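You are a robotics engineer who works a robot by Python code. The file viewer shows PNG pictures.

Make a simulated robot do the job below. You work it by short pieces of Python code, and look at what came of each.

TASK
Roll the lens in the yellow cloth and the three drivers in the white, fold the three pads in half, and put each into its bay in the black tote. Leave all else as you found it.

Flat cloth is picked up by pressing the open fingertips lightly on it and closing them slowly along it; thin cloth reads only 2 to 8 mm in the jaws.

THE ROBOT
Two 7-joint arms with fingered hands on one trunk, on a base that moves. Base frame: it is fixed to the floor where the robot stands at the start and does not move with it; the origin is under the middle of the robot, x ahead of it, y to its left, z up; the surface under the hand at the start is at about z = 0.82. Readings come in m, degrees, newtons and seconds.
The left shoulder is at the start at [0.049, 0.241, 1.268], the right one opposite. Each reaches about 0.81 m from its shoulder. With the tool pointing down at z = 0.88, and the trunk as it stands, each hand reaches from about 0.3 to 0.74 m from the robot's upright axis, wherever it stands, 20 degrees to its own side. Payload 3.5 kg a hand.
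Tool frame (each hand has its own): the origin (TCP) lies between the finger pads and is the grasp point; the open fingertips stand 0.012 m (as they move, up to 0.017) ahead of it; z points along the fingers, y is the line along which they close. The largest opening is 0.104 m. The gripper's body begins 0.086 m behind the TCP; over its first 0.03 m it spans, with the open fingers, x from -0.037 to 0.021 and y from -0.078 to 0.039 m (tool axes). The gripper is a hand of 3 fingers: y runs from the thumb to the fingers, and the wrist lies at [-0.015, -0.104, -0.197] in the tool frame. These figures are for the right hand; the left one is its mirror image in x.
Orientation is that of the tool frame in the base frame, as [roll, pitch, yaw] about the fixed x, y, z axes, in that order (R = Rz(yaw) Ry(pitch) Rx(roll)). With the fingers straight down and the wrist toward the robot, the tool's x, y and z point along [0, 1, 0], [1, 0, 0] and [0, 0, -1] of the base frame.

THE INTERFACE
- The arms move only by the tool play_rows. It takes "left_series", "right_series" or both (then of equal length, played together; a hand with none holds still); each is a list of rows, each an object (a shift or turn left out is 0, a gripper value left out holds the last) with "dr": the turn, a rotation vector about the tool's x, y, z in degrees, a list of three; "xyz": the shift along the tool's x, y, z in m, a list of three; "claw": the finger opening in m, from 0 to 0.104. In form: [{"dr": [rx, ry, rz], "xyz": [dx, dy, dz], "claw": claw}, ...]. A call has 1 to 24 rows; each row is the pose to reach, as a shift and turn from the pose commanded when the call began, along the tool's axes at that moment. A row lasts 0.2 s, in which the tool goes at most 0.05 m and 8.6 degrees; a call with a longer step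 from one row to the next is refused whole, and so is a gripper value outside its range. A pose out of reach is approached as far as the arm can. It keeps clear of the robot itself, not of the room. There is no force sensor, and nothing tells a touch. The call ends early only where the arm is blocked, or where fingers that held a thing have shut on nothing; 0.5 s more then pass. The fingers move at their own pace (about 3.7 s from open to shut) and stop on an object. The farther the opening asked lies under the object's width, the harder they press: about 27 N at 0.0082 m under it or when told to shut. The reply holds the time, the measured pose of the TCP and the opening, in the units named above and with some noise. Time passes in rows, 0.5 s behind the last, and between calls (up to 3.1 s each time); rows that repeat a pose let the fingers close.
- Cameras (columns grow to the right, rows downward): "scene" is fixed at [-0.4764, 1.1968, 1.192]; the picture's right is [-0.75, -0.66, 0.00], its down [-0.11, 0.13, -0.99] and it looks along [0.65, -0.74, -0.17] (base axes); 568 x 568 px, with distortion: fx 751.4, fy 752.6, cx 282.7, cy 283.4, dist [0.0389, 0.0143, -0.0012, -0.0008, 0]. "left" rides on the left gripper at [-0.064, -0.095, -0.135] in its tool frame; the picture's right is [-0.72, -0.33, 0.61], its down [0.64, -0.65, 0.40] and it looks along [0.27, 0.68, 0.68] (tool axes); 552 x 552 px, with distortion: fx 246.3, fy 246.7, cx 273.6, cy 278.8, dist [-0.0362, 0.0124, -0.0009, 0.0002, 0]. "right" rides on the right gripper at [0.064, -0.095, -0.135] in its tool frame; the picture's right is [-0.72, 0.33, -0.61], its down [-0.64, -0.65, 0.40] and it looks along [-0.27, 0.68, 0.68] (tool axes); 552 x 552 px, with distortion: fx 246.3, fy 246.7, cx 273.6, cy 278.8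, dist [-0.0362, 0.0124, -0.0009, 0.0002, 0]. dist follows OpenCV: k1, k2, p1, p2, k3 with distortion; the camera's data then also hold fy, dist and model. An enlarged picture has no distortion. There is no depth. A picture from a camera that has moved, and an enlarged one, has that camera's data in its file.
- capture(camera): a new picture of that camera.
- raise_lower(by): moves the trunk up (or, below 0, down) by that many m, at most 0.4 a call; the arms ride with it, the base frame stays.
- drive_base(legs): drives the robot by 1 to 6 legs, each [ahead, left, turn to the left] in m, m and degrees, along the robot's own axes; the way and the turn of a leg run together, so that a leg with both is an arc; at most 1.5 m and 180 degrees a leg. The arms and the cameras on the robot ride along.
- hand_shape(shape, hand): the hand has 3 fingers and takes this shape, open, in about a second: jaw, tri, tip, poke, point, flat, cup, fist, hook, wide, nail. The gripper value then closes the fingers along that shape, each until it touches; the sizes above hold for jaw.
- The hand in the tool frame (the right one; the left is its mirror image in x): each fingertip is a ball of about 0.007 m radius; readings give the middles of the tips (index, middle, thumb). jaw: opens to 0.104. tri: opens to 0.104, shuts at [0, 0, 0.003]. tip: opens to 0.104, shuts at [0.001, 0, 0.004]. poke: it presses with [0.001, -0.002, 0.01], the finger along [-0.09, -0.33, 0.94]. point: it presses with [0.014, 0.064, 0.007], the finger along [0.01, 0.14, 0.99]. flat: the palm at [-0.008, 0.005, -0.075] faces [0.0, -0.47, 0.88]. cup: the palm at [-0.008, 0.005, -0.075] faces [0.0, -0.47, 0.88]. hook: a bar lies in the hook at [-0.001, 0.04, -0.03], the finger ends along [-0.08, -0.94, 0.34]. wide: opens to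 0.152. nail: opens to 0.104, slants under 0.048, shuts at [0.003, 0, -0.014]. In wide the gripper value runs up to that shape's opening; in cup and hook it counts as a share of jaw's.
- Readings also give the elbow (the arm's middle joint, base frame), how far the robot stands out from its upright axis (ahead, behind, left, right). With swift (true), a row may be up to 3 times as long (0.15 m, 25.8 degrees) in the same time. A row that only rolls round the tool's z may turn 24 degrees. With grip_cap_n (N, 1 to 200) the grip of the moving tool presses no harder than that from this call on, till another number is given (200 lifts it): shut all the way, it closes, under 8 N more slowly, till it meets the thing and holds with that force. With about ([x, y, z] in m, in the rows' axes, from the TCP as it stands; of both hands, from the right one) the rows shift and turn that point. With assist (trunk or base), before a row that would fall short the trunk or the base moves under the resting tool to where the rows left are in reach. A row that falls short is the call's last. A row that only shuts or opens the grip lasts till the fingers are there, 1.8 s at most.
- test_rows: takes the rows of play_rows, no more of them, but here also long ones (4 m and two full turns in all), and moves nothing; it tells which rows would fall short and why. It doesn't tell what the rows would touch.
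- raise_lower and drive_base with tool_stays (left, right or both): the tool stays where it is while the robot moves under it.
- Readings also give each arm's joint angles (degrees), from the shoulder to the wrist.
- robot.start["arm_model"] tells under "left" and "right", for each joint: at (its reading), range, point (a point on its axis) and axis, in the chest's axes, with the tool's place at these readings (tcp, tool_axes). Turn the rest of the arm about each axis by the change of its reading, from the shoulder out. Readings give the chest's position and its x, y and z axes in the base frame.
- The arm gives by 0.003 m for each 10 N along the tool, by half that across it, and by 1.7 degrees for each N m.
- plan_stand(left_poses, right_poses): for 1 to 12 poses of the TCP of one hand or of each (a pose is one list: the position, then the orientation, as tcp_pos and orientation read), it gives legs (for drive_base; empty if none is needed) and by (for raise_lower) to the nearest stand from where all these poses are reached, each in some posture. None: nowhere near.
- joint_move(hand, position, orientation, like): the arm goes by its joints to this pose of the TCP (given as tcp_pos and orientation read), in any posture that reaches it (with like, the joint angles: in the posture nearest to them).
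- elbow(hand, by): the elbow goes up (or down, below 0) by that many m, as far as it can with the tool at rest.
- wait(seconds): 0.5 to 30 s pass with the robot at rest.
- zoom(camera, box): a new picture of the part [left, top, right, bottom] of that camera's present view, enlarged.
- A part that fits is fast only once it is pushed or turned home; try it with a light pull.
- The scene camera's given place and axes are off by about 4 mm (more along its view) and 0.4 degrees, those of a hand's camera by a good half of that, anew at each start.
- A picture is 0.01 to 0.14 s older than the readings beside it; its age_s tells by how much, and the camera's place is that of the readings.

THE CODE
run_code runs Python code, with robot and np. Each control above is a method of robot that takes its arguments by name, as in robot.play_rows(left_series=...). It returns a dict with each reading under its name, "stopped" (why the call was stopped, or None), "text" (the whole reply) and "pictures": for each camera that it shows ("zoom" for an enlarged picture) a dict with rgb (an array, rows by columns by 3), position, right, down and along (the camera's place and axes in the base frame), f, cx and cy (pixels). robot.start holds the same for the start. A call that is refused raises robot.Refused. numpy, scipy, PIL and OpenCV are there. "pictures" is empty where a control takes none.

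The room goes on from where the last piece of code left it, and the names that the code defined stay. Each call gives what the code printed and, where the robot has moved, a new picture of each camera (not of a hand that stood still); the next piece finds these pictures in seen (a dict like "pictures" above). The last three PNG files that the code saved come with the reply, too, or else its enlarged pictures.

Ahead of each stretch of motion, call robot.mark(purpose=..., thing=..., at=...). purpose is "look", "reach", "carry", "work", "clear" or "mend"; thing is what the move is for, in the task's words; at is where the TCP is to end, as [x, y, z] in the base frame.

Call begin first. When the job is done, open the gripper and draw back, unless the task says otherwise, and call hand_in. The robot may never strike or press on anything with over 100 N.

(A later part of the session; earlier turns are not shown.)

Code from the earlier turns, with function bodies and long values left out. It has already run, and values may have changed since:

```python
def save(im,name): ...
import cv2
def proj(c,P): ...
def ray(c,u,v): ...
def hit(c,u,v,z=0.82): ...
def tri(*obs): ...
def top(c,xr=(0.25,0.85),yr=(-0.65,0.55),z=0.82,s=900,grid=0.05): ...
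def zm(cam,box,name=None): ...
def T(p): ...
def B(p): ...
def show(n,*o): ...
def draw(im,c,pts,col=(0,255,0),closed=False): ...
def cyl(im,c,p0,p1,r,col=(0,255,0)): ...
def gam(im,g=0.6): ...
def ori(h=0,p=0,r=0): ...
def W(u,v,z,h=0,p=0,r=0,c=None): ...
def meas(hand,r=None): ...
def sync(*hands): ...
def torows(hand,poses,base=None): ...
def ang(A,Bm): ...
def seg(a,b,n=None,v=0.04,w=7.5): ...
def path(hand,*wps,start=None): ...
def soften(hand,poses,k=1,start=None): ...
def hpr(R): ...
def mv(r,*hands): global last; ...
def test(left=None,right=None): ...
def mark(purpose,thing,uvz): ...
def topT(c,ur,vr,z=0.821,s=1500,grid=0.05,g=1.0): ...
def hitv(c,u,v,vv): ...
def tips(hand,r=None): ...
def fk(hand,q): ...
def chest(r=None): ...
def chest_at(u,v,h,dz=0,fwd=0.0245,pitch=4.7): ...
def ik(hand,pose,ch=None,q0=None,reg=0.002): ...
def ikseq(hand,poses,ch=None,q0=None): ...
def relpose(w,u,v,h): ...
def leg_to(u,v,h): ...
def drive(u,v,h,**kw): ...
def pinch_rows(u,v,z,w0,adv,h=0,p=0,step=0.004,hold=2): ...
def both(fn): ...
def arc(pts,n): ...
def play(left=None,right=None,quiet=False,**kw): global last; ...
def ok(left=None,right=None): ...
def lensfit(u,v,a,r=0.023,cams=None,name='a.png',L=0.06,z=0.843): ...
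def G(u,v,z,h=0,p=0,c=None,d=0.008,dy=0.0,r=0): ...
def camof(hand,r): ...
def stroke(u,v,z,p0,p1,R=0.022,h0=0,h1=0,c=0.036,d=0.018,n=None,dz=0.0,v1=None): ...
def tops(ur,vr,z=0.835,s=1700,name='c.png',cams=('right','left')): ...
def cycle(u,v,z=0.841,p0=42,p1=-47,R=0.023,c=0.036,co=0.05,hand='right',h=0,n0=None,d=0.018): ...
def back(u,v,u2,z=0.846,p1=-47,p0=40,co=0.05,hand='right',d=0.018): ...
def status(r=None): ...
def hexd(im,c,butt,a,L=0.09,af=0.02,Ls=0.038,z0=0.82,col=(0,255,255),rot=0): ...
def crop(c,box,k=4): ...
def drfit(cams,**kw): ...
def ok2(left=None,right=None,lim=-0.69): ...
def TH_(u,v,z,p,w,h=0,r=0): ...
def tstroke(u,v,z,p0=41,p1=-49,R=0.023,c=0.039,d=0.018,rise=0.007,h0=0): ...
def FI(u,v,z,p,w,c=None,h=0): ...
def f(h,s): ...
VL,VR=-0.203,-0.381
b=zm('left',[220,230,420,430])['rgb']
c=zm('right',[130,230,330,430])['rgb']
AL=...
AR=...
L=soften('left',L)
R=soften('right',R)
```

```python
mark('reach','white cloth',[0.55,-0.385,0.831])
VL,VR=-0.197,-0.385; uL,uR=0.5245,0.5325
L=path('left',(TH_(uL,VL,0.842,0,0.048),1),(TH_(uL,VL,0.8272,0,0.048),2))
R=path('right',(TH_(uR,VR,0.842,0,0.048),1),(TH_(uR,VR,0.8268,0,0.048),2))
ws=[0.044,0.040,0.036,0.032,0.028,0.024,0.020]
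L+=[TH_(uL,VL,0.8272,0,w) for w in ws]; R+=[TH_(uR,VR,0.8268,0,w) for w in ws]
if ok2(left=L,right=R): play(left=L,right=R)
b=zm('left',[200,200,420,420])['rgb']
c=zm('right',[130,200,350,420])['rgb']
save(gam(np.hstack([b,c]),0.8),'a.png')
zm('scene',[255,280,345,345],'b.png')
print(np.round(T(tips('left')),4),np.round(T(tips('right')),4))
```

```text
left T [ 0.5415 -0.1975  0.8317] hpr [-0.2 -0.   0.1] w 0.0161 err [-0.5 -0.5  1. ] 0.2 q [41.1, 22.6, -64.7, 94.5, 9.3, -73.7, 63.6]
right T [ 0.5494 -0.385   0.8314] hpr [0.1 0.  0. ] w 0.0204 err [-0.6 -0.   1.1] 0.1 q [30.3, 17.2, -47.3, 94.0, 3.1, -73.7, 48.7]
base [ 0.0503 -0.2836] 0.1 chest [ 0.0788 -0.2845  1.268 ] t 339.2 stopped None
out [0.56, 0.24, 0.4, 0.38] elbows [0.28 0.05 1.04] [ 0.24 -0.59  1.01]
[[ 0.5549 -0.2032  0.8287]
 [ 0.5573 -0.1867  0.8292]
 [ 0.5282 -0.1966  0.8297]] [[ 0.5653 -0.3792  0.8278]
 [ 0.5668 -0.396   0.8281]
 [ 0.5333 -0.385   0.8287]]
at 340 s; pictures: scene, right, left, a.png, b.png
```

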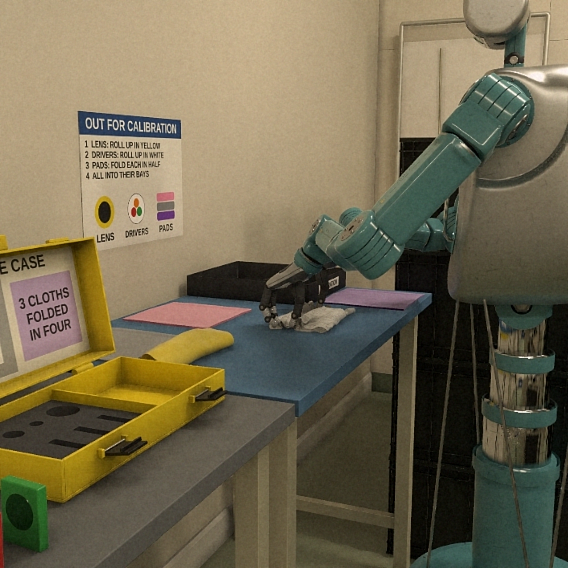

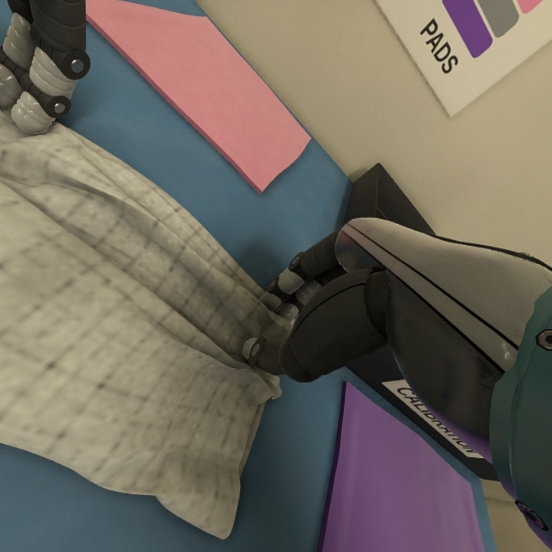

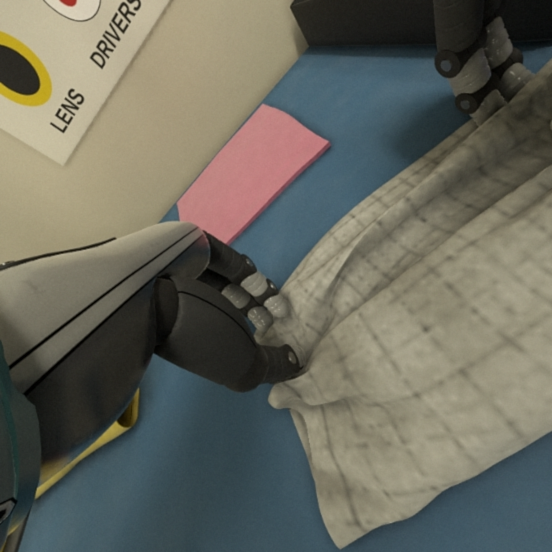

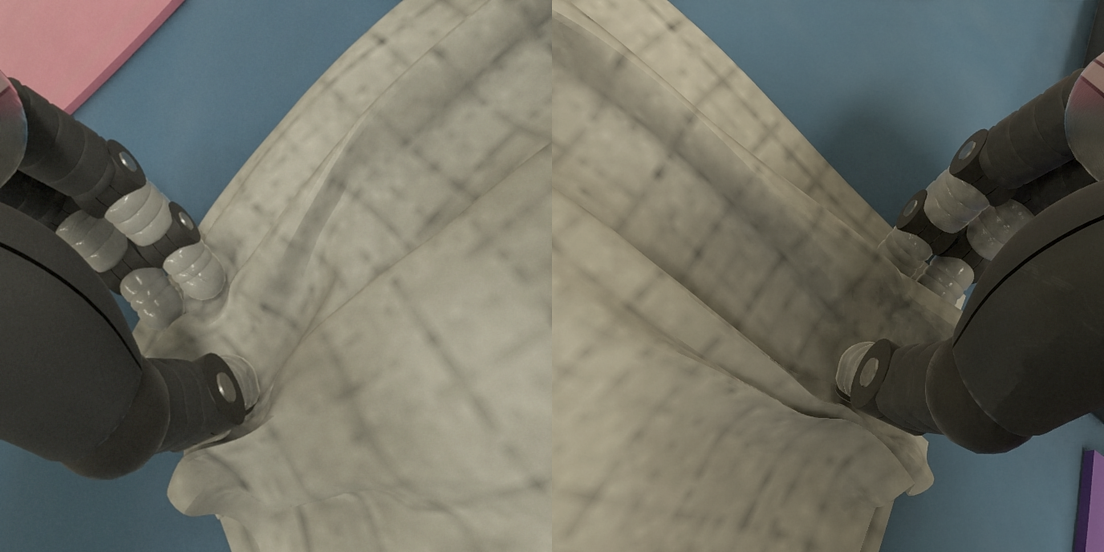

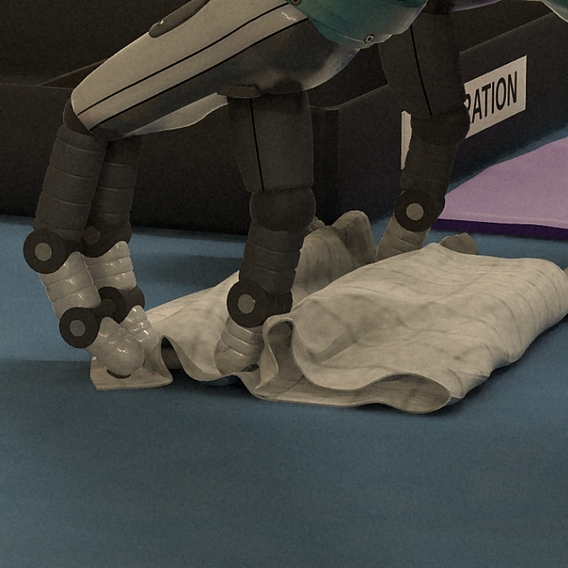

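```python
mark('reach','white cloth',[0.553,-0.385,0.832])
seq=[(0.018,-5,0.001),(0.013,-7,0.003),(0.008,-7,0.005),(0.003,-7,0.006),(0,-7,0.007),(0,-7,0.007),(0,-7,0.007)]
L=[FI(0.557-d,VL,0.8274,p,w,w) for w,p,d in seq]; R=[FI(0.566-d,VR,0.8270,p,w,w) for w,p,d in seq]
if ok2(left=L,right=R): play(left=L,right=R)
b=zm('left',[200,200,420,420])['rgb']
c=zm('right',[130,200,350,420])['rgb']
save(gam(np.hstack([b,c]),0.8),'a.png')
zm('scene',[255,280,345,345],'b.png')
print(np.round(T(tips('left')),4),np.round(T(tips('right')),4))
```

```text
left T [ 0.5418 -0.1967  0.8321] hpr [ 0.  -6.9  0.3] w 0.0046 err [-0.6  0.3  0.3] 0.3 q [43.8, 20.8, -62.9, 90.5, 17.7, -76.6, 58.9]
right T [ 0.5507 -0.3845  0.8321] hpr [ 0.1 -6.7 -0.1] w 0.0048 err [-0.8  0.5  0.7] 0.3 q [33.9, 15.3, -45.8, 89.7, 9.9, -78.0, 44.9]
base [ 0.0503 -0.2836] 0.1 chest [ 0.079  -0.2843  1.2679] t 343.0 stopped None
out [0.56, 0.24, 0.4, 0.37] elbows [0.29 0.04 1.05] [ 0.26 -0.58  1.02]
[[ 0.5486 -0.203   0.8284]
 [ 0.5474 -0.1866  0.8294]
 [ 0.5388 -0.1971  0.8319]] [[ 0.557  -0.3775  0.8279]
 [ 0.558  -0.3949  0.8289]
 [ 0.5477 -0.3843  0.8314]]
at 344 s; pictures: scene, right, left, a.png, b.png
```

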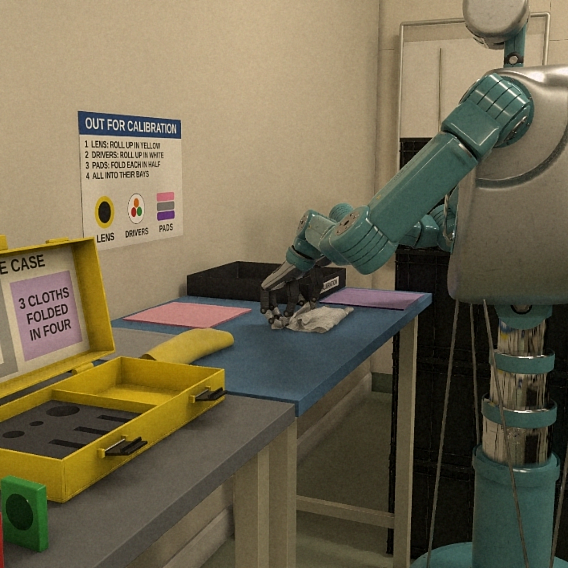

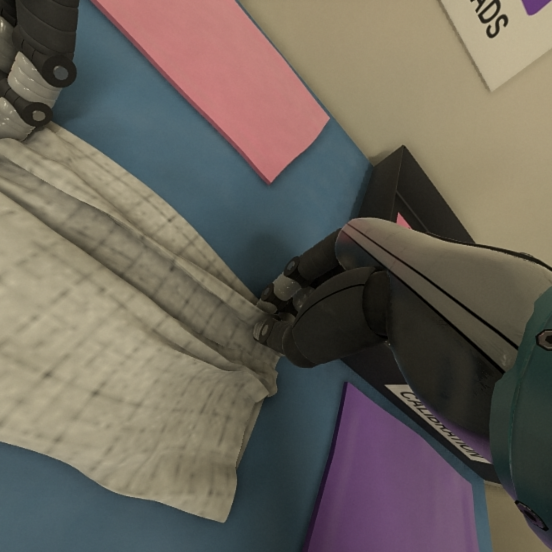

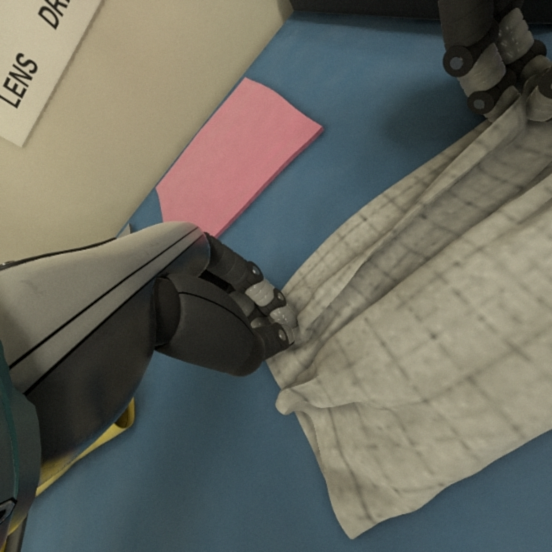

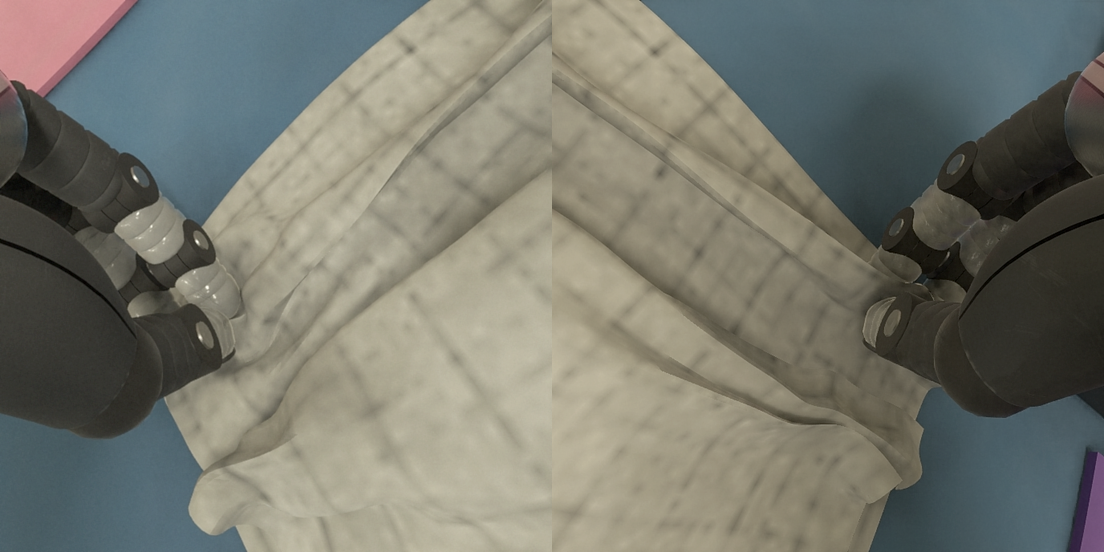

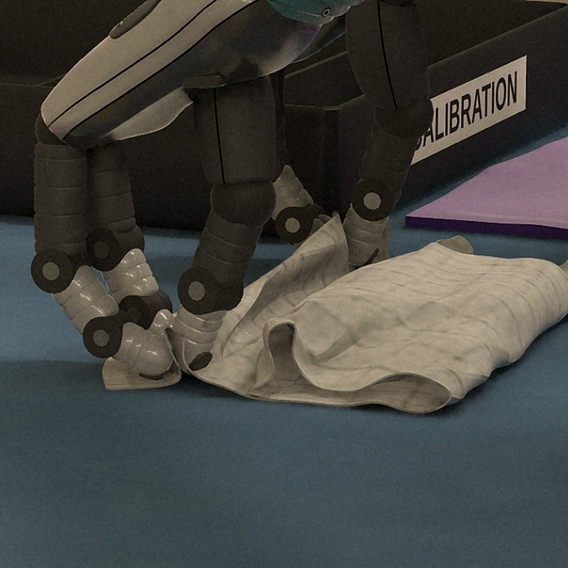

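```python
mark('work','white cloth',[0.46,-0.385,0.862])
AL=arc([(0.543,0.830,-7,-0.197),(0.533,0.855,-4,-0.197),(0.505,0.872,2,-0.197),(0.472,0.871,8,-0.197),(0.448,0.857,10,-0.198)],10)
AR=arc([(0.552,0.830,-7,-0.385),(0.544,0.853,-4,-0.385),(0.518,0.870,2,-0.385),(0.486,0.870,8,-0.385),(0.462,0.857,10,-0.385)],10)
L=[G(a[0],a[3],a[1],p=a[2],c=0.0,d=0.002) for a in AL]
R=[G(a[0],a[3],a[1],p=a[2],c=0.0,d=0.002) for a in AR]
if ok2(left=L,right=R): play(left=L,right=R)
zm('scene',[280,280,365,345],'b.png')
tops((0.38,0.60),(-0.44,-0.13),z=0.845,s=2000,name='c.png',cams=('left','right'))
b=zm('left',[220,160,480,420])['rgb']
c=zm('right',[70,160,330,420])['rgb']
save(gam(np.hstack([b,c]),0.8),'a.png')
```

```text
left T [ 0.4466 -0.1979  0.8584] hpr [0.1 9.7 0.4] w 0.0036 err [-1.   0.1 -0.6] 0.5 q [30.5, 29.8, -71.5, 119.4, -11.2, -85.4, 74.4]
right T [ 0.4615 -0.3847  0.8593] hpr [-0.  10.   0.1] w 0.0041 err [-0.2  0.3  0.3] 0.1 q [16.4, 25.2, -52.7, 118.8, -14.8, -78.8, 58.5]
base [ 0.0503 -0.2836] 0.1 chest [ 0.0794 -0.2845  1.2676] t 346.6 stopped None
out [0.46, 0.24, 0.43, 0.42] elbows [0.23 0.08 1.02] [ 0.17 -0.63  0.99]
at 350 s; pictures: scene, right, left, b.png, c.png, a.png
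```

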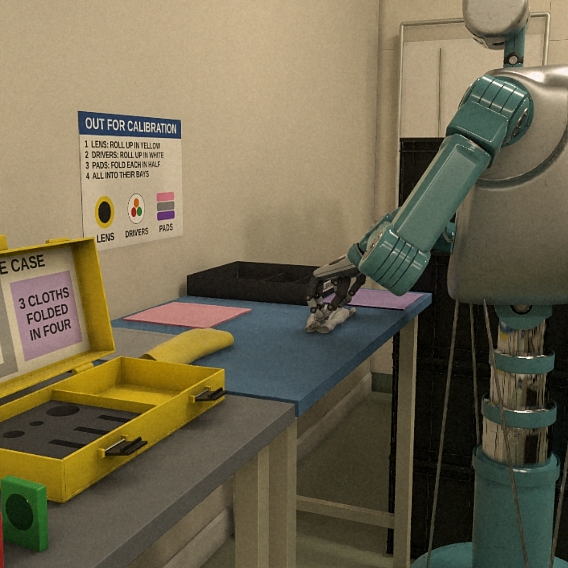

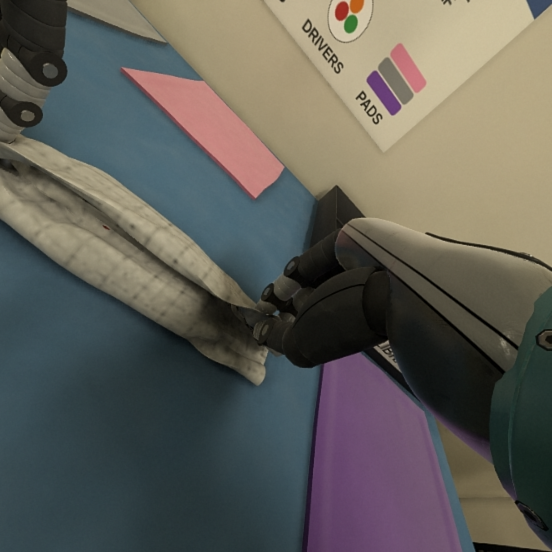

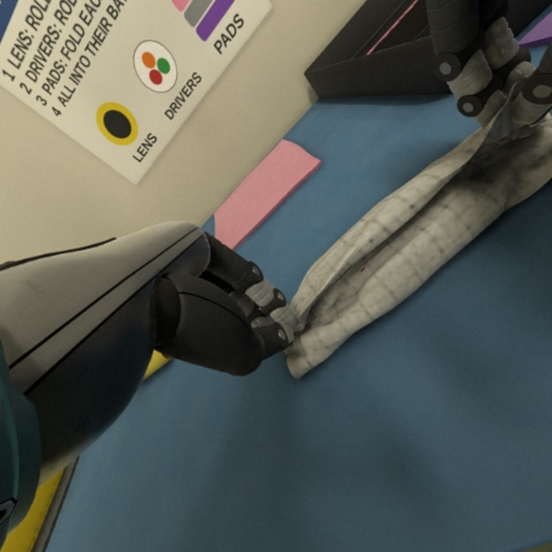

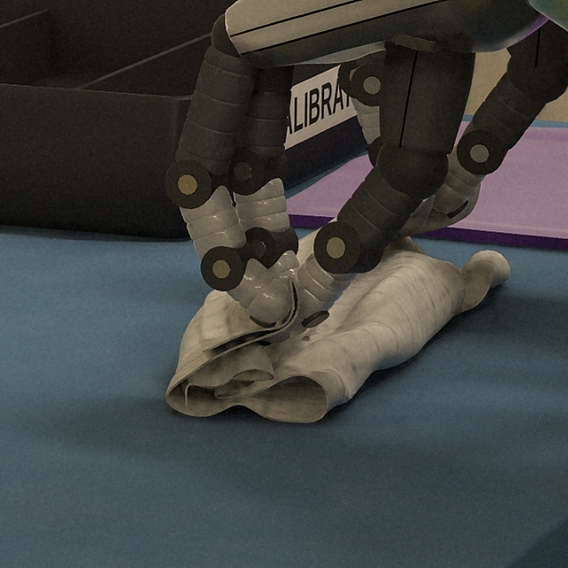

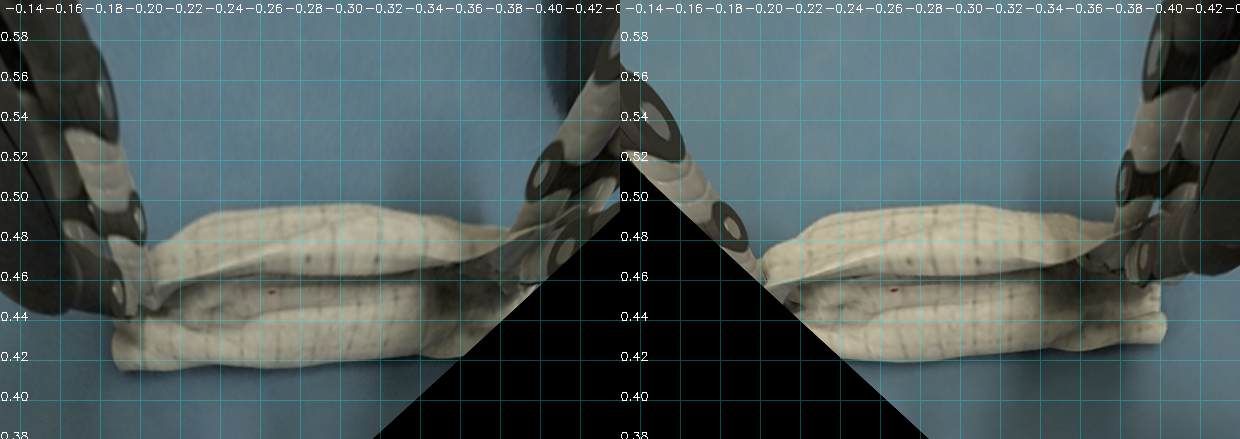

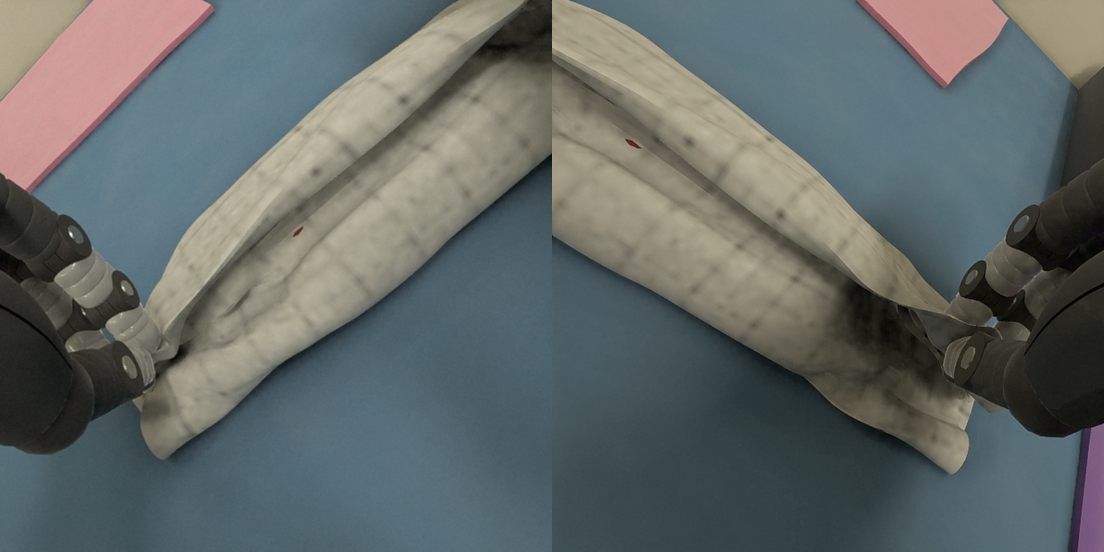

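```python
mark('work','white cloth',[0.40,-0.385,0.835])
VL,VR=-0.197,-0.386
L=path('left',(FI(0.451,VL,0.846,3,0.0,0.0),1),(FI(0.450,VL,0.836,-4,0.0,0.0),1),(FI(0.449,VL,0.8288,-9,0.0,0.0),1),(FI(0.449,VL,0.8285,-15,0.012,0.012),1),(FI(0.446,VL,0.8285,-21,0.022,0.022),1),(FI(0.420,VL,0.8278,-24,0.028,0.028),3),(FI(0.398,VL,0.8272,-24,0.028,0.028),3))
R=path('right',(FI(0.465,VR,0.846,3,0.0,0.0),1),(FI(0.464,VR,0.836,-4,0.0,0.0),1),(FI(0.463,VR,0.8285,-9,0.0,0.0),1),(FI(0.463,VR,0.8282,-15,0.012,0.012),1),(FI(0.460,VR,0.8282,-21,0.022,0.022),1),(FI(0.433,VR,0.8275,-24,0.028,0.028),3),(FI(0.409,VR,0.8268,-24,0.028,0.028),3))
if ok2(left=L,right=R): play(left=L,right=R)
zm('scene',[295,285,375,345],'b.png')
tops((0.36,0.56),(-0.44,-0.13),z=0.840,s=2000,name='c.png',cams=('left','right'))
b=zm('left',[220,120,500,400])['rgb']
c=zm('right',[50,120,330,400])['rgb']
save(gam(np.hstack([b,c]),0.8),'a.png')
print(np.round(T(tips('left')),4),np.round(T(tips('right')),4))
```

```text
left T [ 0.3793 -0.1967  0.84  ] hpr [ -0.1 -24.    0.3] w 0.028 err [-0.1  0.3  0.7] 0.3 q [33.6, 26.6, -62.8, 114.8, 26.2, -97.4, 66.2]
right T [ 0.3899 -0.3862  0.8398] hpr [  0.  -24.    0.2] w 0.0288 err [-0.4 -0.2  0.9] 0.2 q [21.5, 20.6, -45.8, 114.3, 17.3, -101.1, 50.6]
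base [ 0.0503 -0.2837] 0.1 chest [ 0.0794 -0.2845  1.2674] t 354.9 stopped None
out [0.42, 0.24, 0.42, 0.4] elbows [0.25 0.07 1.03] [ 0.2  -0.61  0.99]
[[ 0.3964 -0.203   0.8275]
 [ 0.3972 -0.1847  0.8272]
 [ 0.3586 -0.196   0.8458]] [[ 0.407  -0.3797  0.8277]
 [ 0.4072 -0.3967  0.8278]
 [ 0.3685 -0.386   0.8453]]
at 355 s; pictures: scene, right, left, b.png, c.png, a.png
```

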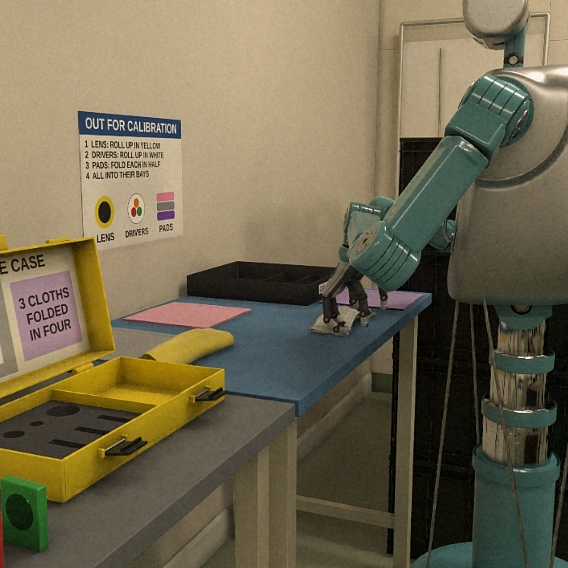

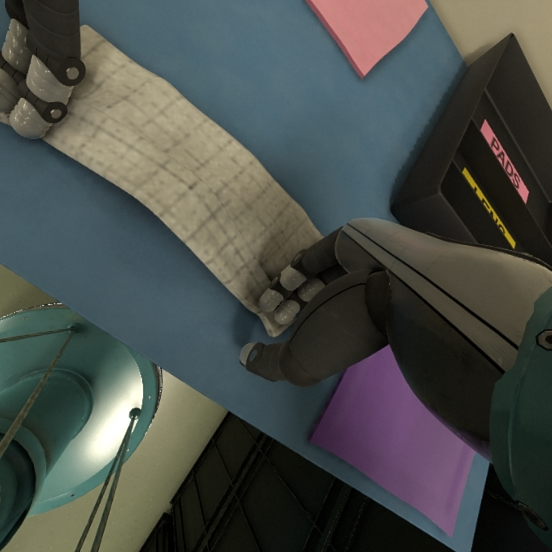

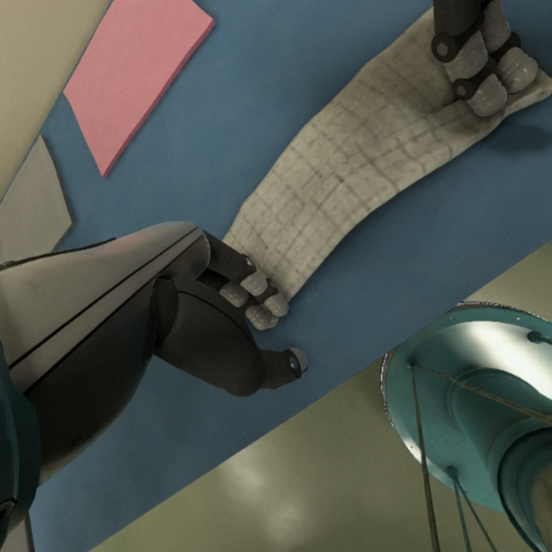

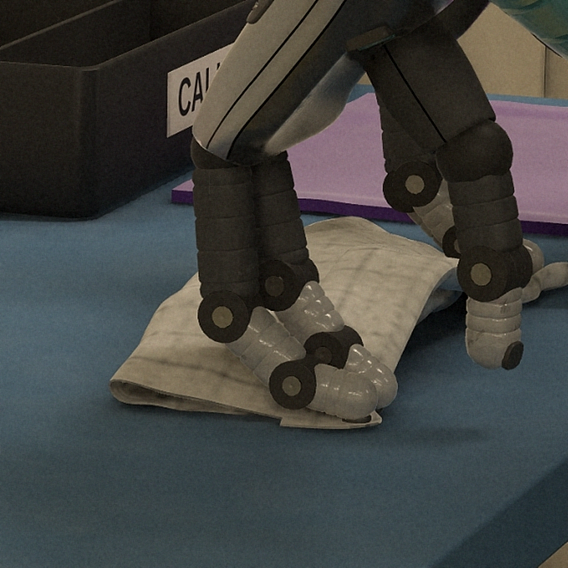

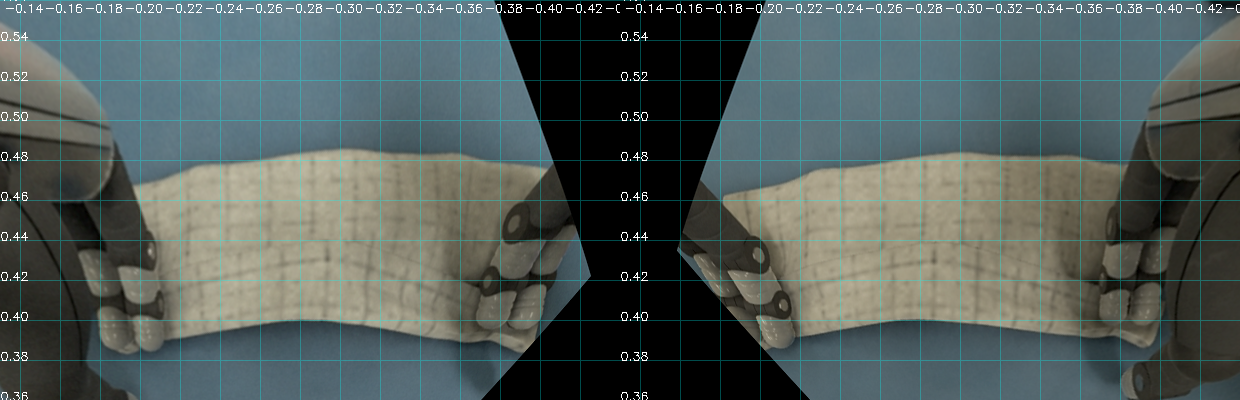

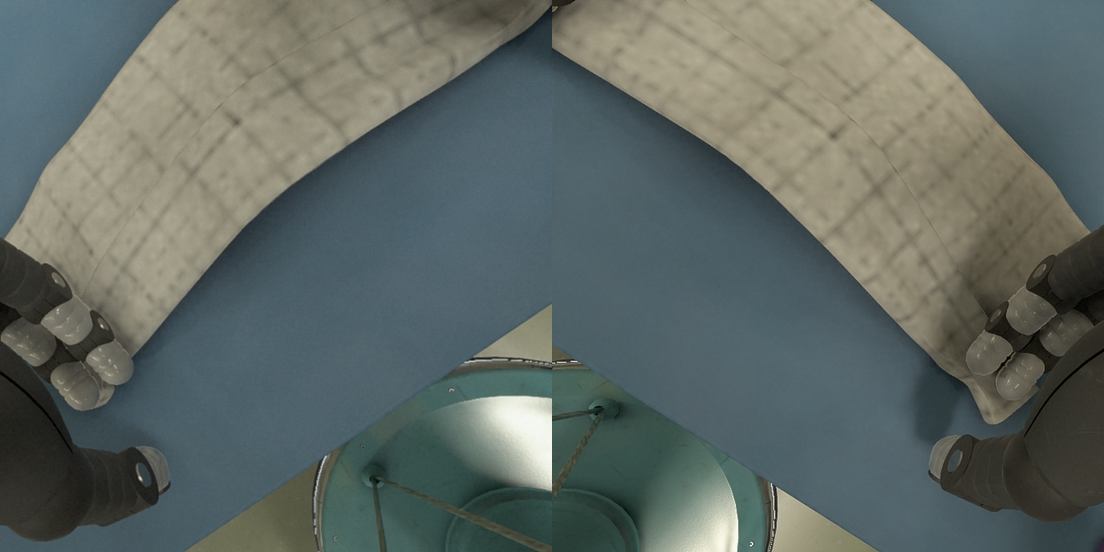

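```python
mark('work','white cloth',[0.44,-0.29,0.885])
L=path('left',(W(0.381,-0.196,0.866,p=-20,c=0.028),1),(W(0.395,-0.16,0.888,p=-12,c=0.028),1),(W(0.425,-0.095,0.895,p=3,c=0.028),3))
R=path('right',(W(0.392,-0.386,0.868,p=-20,c=0.028),1),(W(0.405,-0.365,0.890,p=-13,c=0.028),1),(W(0.440,-0.292,0.885,p=-2,c=0.028),3))
L=soften('left',L);R=soften('right',R)
if ok2(left=L,right=R): play(left=L,right=R)
cs_=zm('scene',[300,295,370,345]); save(gam(cs_['rgb'],0.75),'b.png')
tops((0.36,0.56),(-0.44,-0.13),z=0.843,s=2000,name='c.png',cams=('left','right'))
b=zm('left',[352,100,552,330])['rgb']
c=zm('right',[40,180,360,500])['rgb']
save(gam(np.hstack([b,c]),0.8),'a.png')
```

```text
left T [ 0.4239 -0.0953  0.8947] hpr [-0.1  2.9  0. ] w 0.0265 err [-1.1 -0.3 -0.3] 0.1 q [28.2, 51.1, -60.5, 134.3, 6.9, -81.6, 70.7]
right T [ 0.4396 -0.2919  0.8854] hpr [-0.1 -1.9  0. ] w 0.0288 err [-0.4  0.1  0.4] 0.1 q [28.2, 9.1, -59.5, 112.0, -5.7, -98.4, 59.1]
base [ 0.0503 -0.2836] 0.1 chest [ 0.0793 -0.2846  1.2675] t 356.4 stopped None
out [0.45, 0.24, 0.53, 0.33] elbows [0.19 0.18 1.08] [ 0.23 -0.55  1.  ]
at 356 s; pictures: scene, right, left, b.png, c.png, a.png
```

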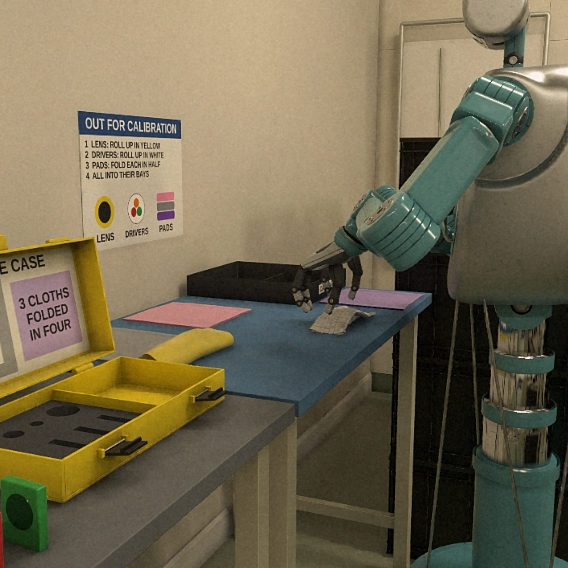

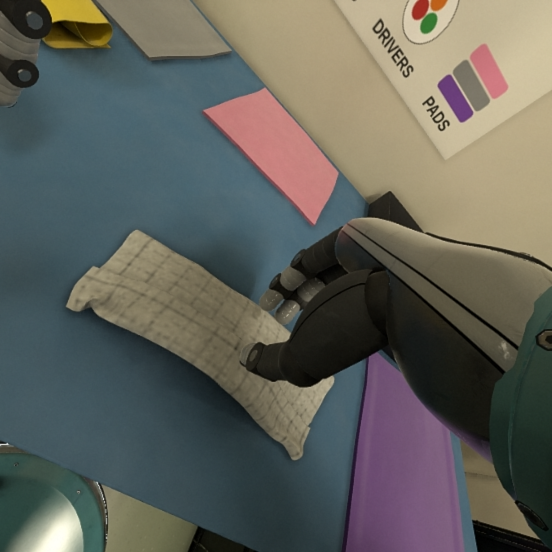

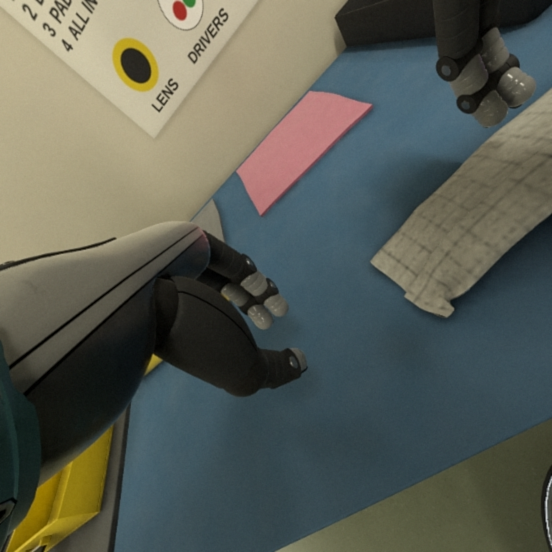

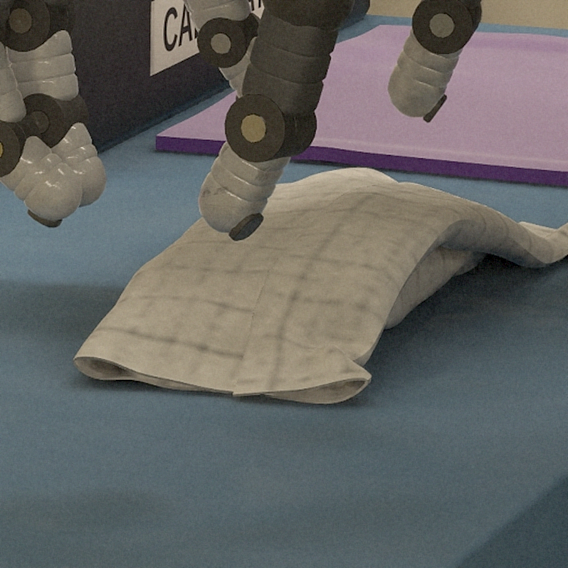

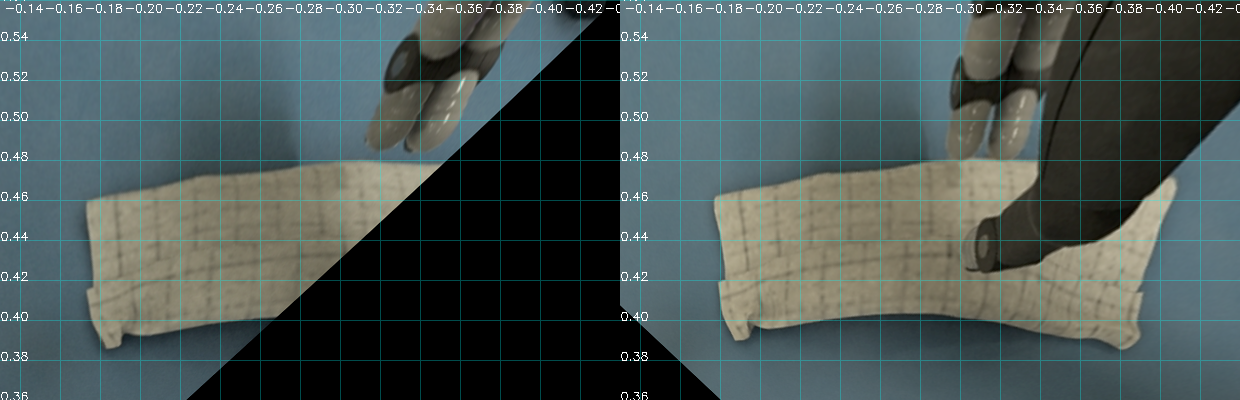

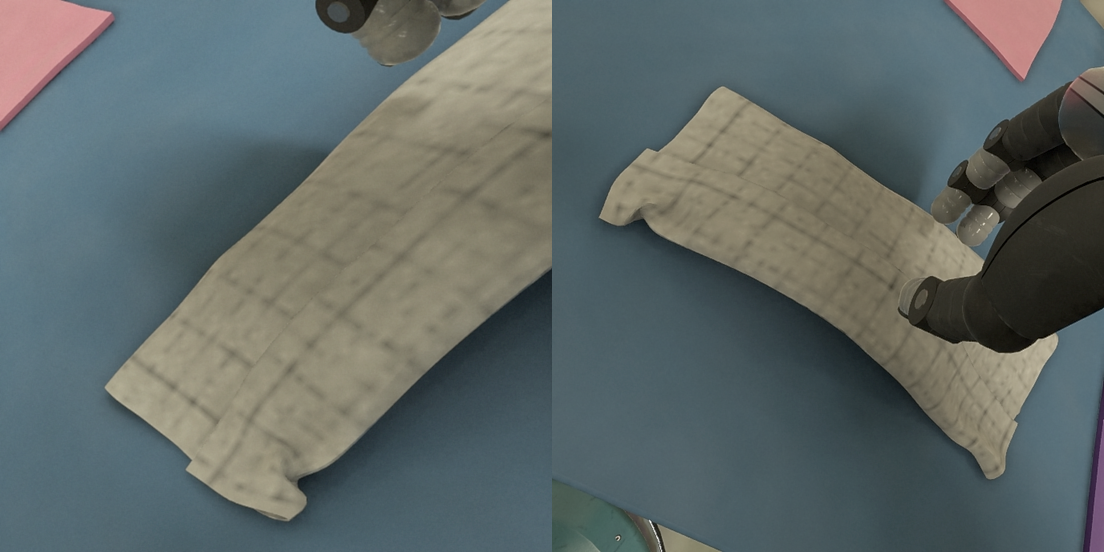

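```python
cl=robot.capture(camera='left')['pictures']['left']; cr=robot.capture(camera='right')['pictures']['right']
zl=zm('left',[400,110,552,300]); zr=zm('right',[110,230,270,390])
def topg(c,ur,vr,z,s=2500):
    H=int((ur[1]-ur[0])*s);Wd=int((vr[1]-vr[0])*s)
    X=ur[1]-(np.arange(H)[:,None]+0*np.arange(Wd)[None])/s; Y=vr[1]-(np.arange(Wd)[None]+0*np.arange(H)[:,None])/s
    uv=proj(c,B(np.stack([X,Y,np.full_like(X,z)],-1))).astype(np.float32)
    g=cv2.remap(cv2.cvtColor(np.ascontiguousarray(c['rgb']),cv2.COLOR_RGB2GRAY).astype(np.float32),uv[...,0],uv[...,1],cv2.INTER_CUBIC)
    return cv2.GaussianBlur(g,(0,0),1.5)-cv2.GaussianBlur(g,(0,0),8)
def height(c1,c2,u,v,zs=np.arange(0.82,0.875,0.001),r=0.009):
    sc=[]
    for z in zs:
        a=topg(c1,(u-r,u+r),(v-r,v+r),z);b=topg(c2,(u-r,u+r),(v-r,v+r),z)
        a-=a.mean();b-=b.mean(); sc.append((a*b).sum()/np.sqrt((a*a).sum()*(b*b).sum()+1e-9))
    i=int(np.argmax(sc)); return round(zs[i],3),round(float(sc[i]),2)
for v in(-0.21,-0.235,-0.255,-0.275):
    print(v,[(u,height(zl,zr,u,v)) for u in(0.415,0.428,0.44,0.452,0.464)])
print(T(hit(cs_,388,327,0.822)),T(hit(cs_,465,272,0.822)))
save(np.hstack([zl['rgb'],zr['rgb']]),'a.png')
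```

```text
-0.21 [(0.415, (np.float64(0.825), 0.28)), (0.428, (np.float64(0.82), 0.27)), (0.44, (np.float64(0.841), 0.53)), (0.452, (np.float64(0.842), 0.55)), (0.464, (np.float64(0.839), 0.58))]
-0.235 [(0.415, (np.float64(0.82), 0.58)), (0.428, (np.float64(0.825), 0.44)), (0.44, (np.float64(0.82), 0.69)), (0.452, (np.float64(0.82), 0.41)), (0.464, (np.float64(0.845), 0.56))]
-0.255 [(0.415, (np.float64(0.82), 0.96)), (0.428, (np.float64(0.828), 0.62)), (0.44, (np.float64(0.821), 0.71)), (0.452, (np.float64(0.827), 0.42)), (0.464, (np.float64(0.829), 0.49))]
-0.275 [(0.415, (np.float64(0.822), 0.89)), (0.428, (np.float64(0.839), 0.44)), (0.44, (np.float64(0.835), 0.55)), (0.452, (np.float64(0.851), 0.44)), (0.464, (np.float64(0.845), 0.31))]
[ 0.4228 -0.2706  0.822 ] [ 0.4248 -0.3466  0.822 ]
at 356 s; pictures: a.png
```

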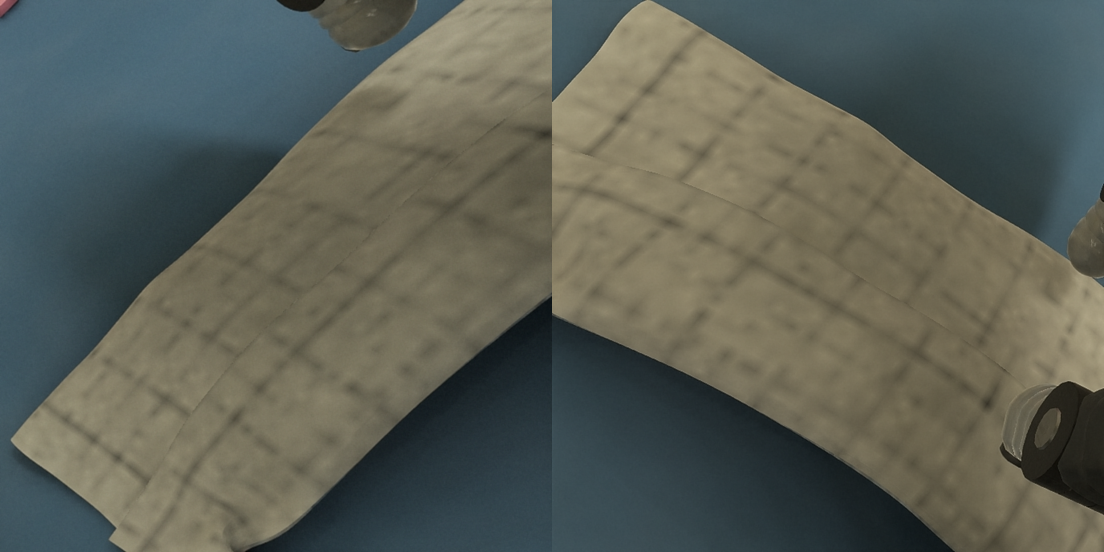

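```python
for a,b in [((541,135),(438,403)),((455,203),(348,352)),((235,418),(141,231)),((420,157),(420,305)),((111,538),(0,140))]:
    P,e=tri((zl,*a),(zr,*b)); print(np.round(T(P),4),e)
for px in [(345,168),(395,180),(440,235),(200,232),(135,272)]:
    print(px,[np.round(T(hit(cs_,*px,z))[:2]-[0.007,0],3).tolist() for z in(0.83,0.84,0.85,0.86)])
```

```text
[ 0.4255 -0.2905  0.8568] [0.0012, 0.0012]
[ 0.4179 -0.2643  0.868 ] [0.0009, 0.0009]
[ 0.4296 -0.2186  0.8292] [0.0008, 0.0008]
[ 0.4353 -0.2729  0.8658] [0.0026, 0.0026]
[ 0.4425 -0.1772  0.7913] [0.0015, 0.0015]
(345, 168) [[0.485, -0.439], [0.469, -0.391], [0.453, -0.343], [0.437, -0.296]]
(395, 180) [[0.465, -0.427], [0.45, -0.38], [0.435, -0.333], [0.419, -0.285]]
(440, 235) [[0.428, -0.356], [0.414, -0.311], [0.4, -0.266], [0.385, -0.22]]
(200, 232) [[0.493, -0.333], [0.477, -0.288], [0.461, -0.244], [0.445, -0.199]]
(135, 272) [[0.491, -0.275], [0.475, -0.232], [0.459, -0.189], [0.443, -0.146]]
at 356 s; pictures: none, as the robot has not moved
```

```python
mark('work','white cloth',[0.443,-0.29,0.858])
R=path('right',(TH_(0.4225,-0.289,0.868,0,0.024),1),(TH_(0.4225,-0.289,0.855,0,0.024),2))
if ok2(right=R): play(right=R)
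cs_=zm('scene',[300,295,370,345]); save(gam(cs_['rgb'],0.75),'b.png')
b=zm('left',[402,100,552,250])['rgb']
c=zm('right',[120,220,360,460])['rgb']
save(gam(np.hstack([b,c]),0.8),'a.png')
print(np.round(T(tips('right')),4))
```

```text
left T [ 0.4249 -0.0952  0.8948] hpr [0.  2.9 0.1] w 0.0265 err [-0.1 -0.2 -0.2] 0.1 q [28.3, 50.9, -60.5, 134.1, 7.1, -81.7, 70.6]
right T [ 0.442  -0.2889  0.859 ] hpr [-0.1 -0.3  0.1] w 0.0234 err [0.  0.1 0.5] 0.3 q [26.3, 9.7, -61.1, 108.3, -8.7, -92.6, 61.1]
base [ 0.0503 -0.2836] 0.1 chest [ 0.0794 -0.2845  1.2675] t 357.3 stopped None
out [0.45, 0.24, 0.53, 0.33] elbows [0.2  0.17 1.08] [ 0.22 -0.55  0.99]
[[ 0.4611 -0.2831  0.8552]
 [ 0.4606 -0.2995  0.8552]
 [ 0.4223 -0.2885  0.8566]]
at 357 s; pictures: scene, right, b.png, a.png
```

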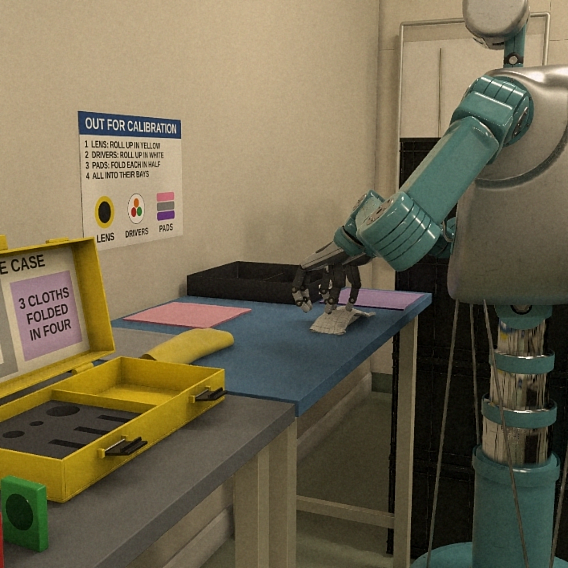

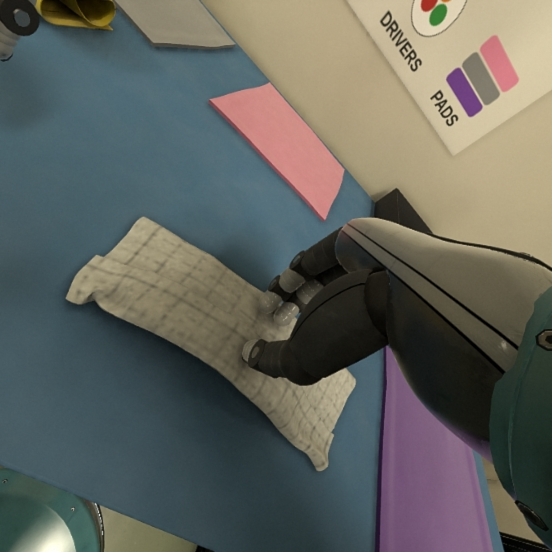

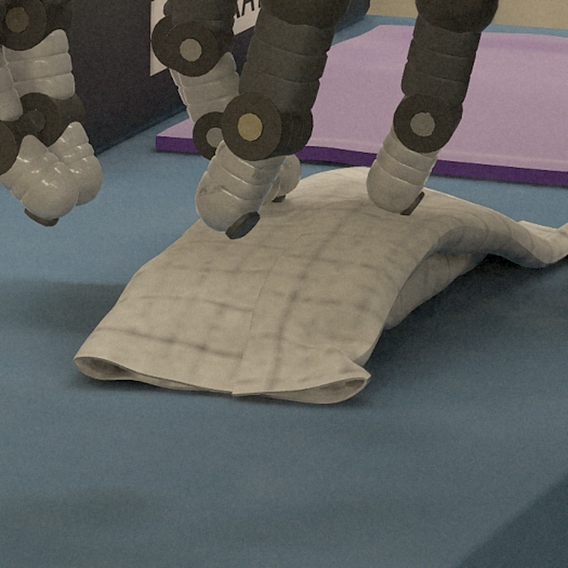

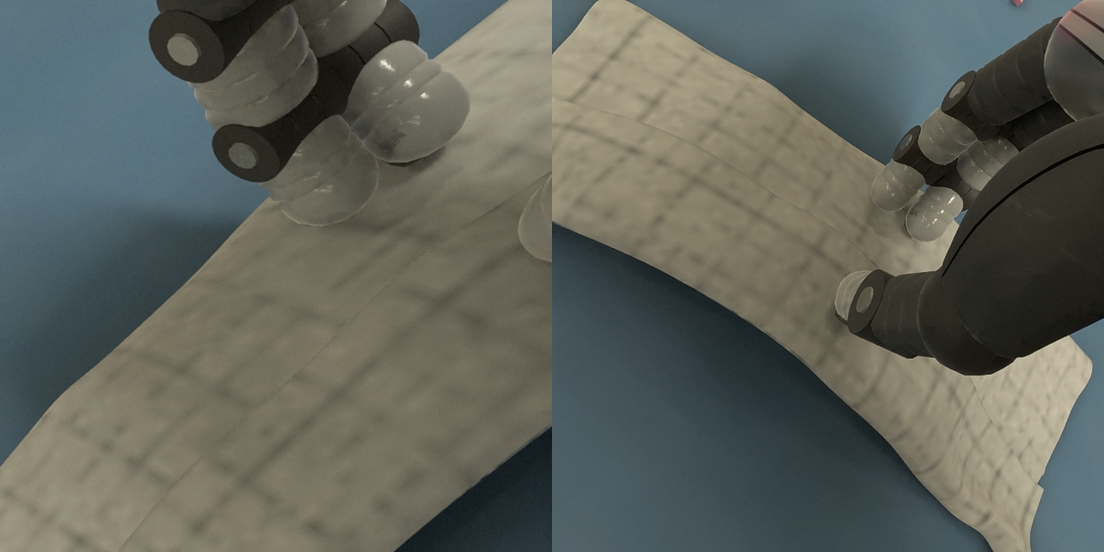

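```python
def TF(t,f,v,h=0):
    "pose from thumb (u,z) and fingertip (u,z) centres"
    d=np.array(f)-np.array(t); s=np.linalg.norm(d); p=np.degrees(np.arctan2(d[1]+0.0008,d[0])); w=max(0,s-0.0152)
    return TH_(t[0],v,t[1],p,w,h=h)
mark('work','white cloth',[0.43,-0.289,0.842])
v=-0.289
pts=[((0.4225,0.8510),(0.461,0.8495)),((0.4225,0.8502),(0.461,0.8485)),((0.418,0.8500),(0.4615,0.8485)),((0.413,0.8490),(0.462,0.8485)),((0.409,0.8455),(0.4625,0.8485)),((0.407,0.8405),(0.463,0.8485)),((0.408,0.8350),(0.463,0.8485)),((0.408,0.8300),(0.463,0.8485)),((0.404,0.8274),(0.4635,0.8485)),((0.399,0.8272),(0.464,0.8485)),((0.394,0.8272),(0.4645,0.8485))]
R=[TF(t,f,v) for t,f in pts]
if ok2(right=R): play(right=R)
cs_=zm('scene',[300,295,370,345]); save(gam(cs_['rgb'],0.75),'b.png')
b=zm('left',[402,100,552,300])['rgb']
c=zm('right',[60,180,360,480])['rgb']
save(gam(np.hstack([b,c]),0.8),'a.png')
print(np.round(T(tips('right')),4))
```

```text
left T [ 0.4249 -0.0952  0.8947] hpr [-0.   2.8  0.1] w 0.0265 err [-0.1 -0.2 -0.3] 0.2 q [28.3, 50.9, -60.5, 134.0, 7.1, -81.7, 70.6]
right T [ 0.4288 -0.2889  0.8431] hpr [-0.2 17.5  0.1] w 0.0568 err [0.8 0.1 1.6] 0.2 q [20.3, 13.9, -72.0, 108.5, -33.1, -83.7, 73.5]
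base [ 0.0504 -0.2837] 0.1 chest [ 0.0794 -0.2845  1.2679] t 360.0 stopped None
out [0.44, 0.24, 0.53, 0.35] elbows [0.2  0.17 1.08] [ 0.19 -0.57  0.98]
[[ 0.4651 -0.2828  0.8498]
 [ 0.465  -0.3003  0.8501]
 [ 0.3942 -0.2885  0.8291]]
at 360 s; pictures: scene, right, b.png, a.png
```

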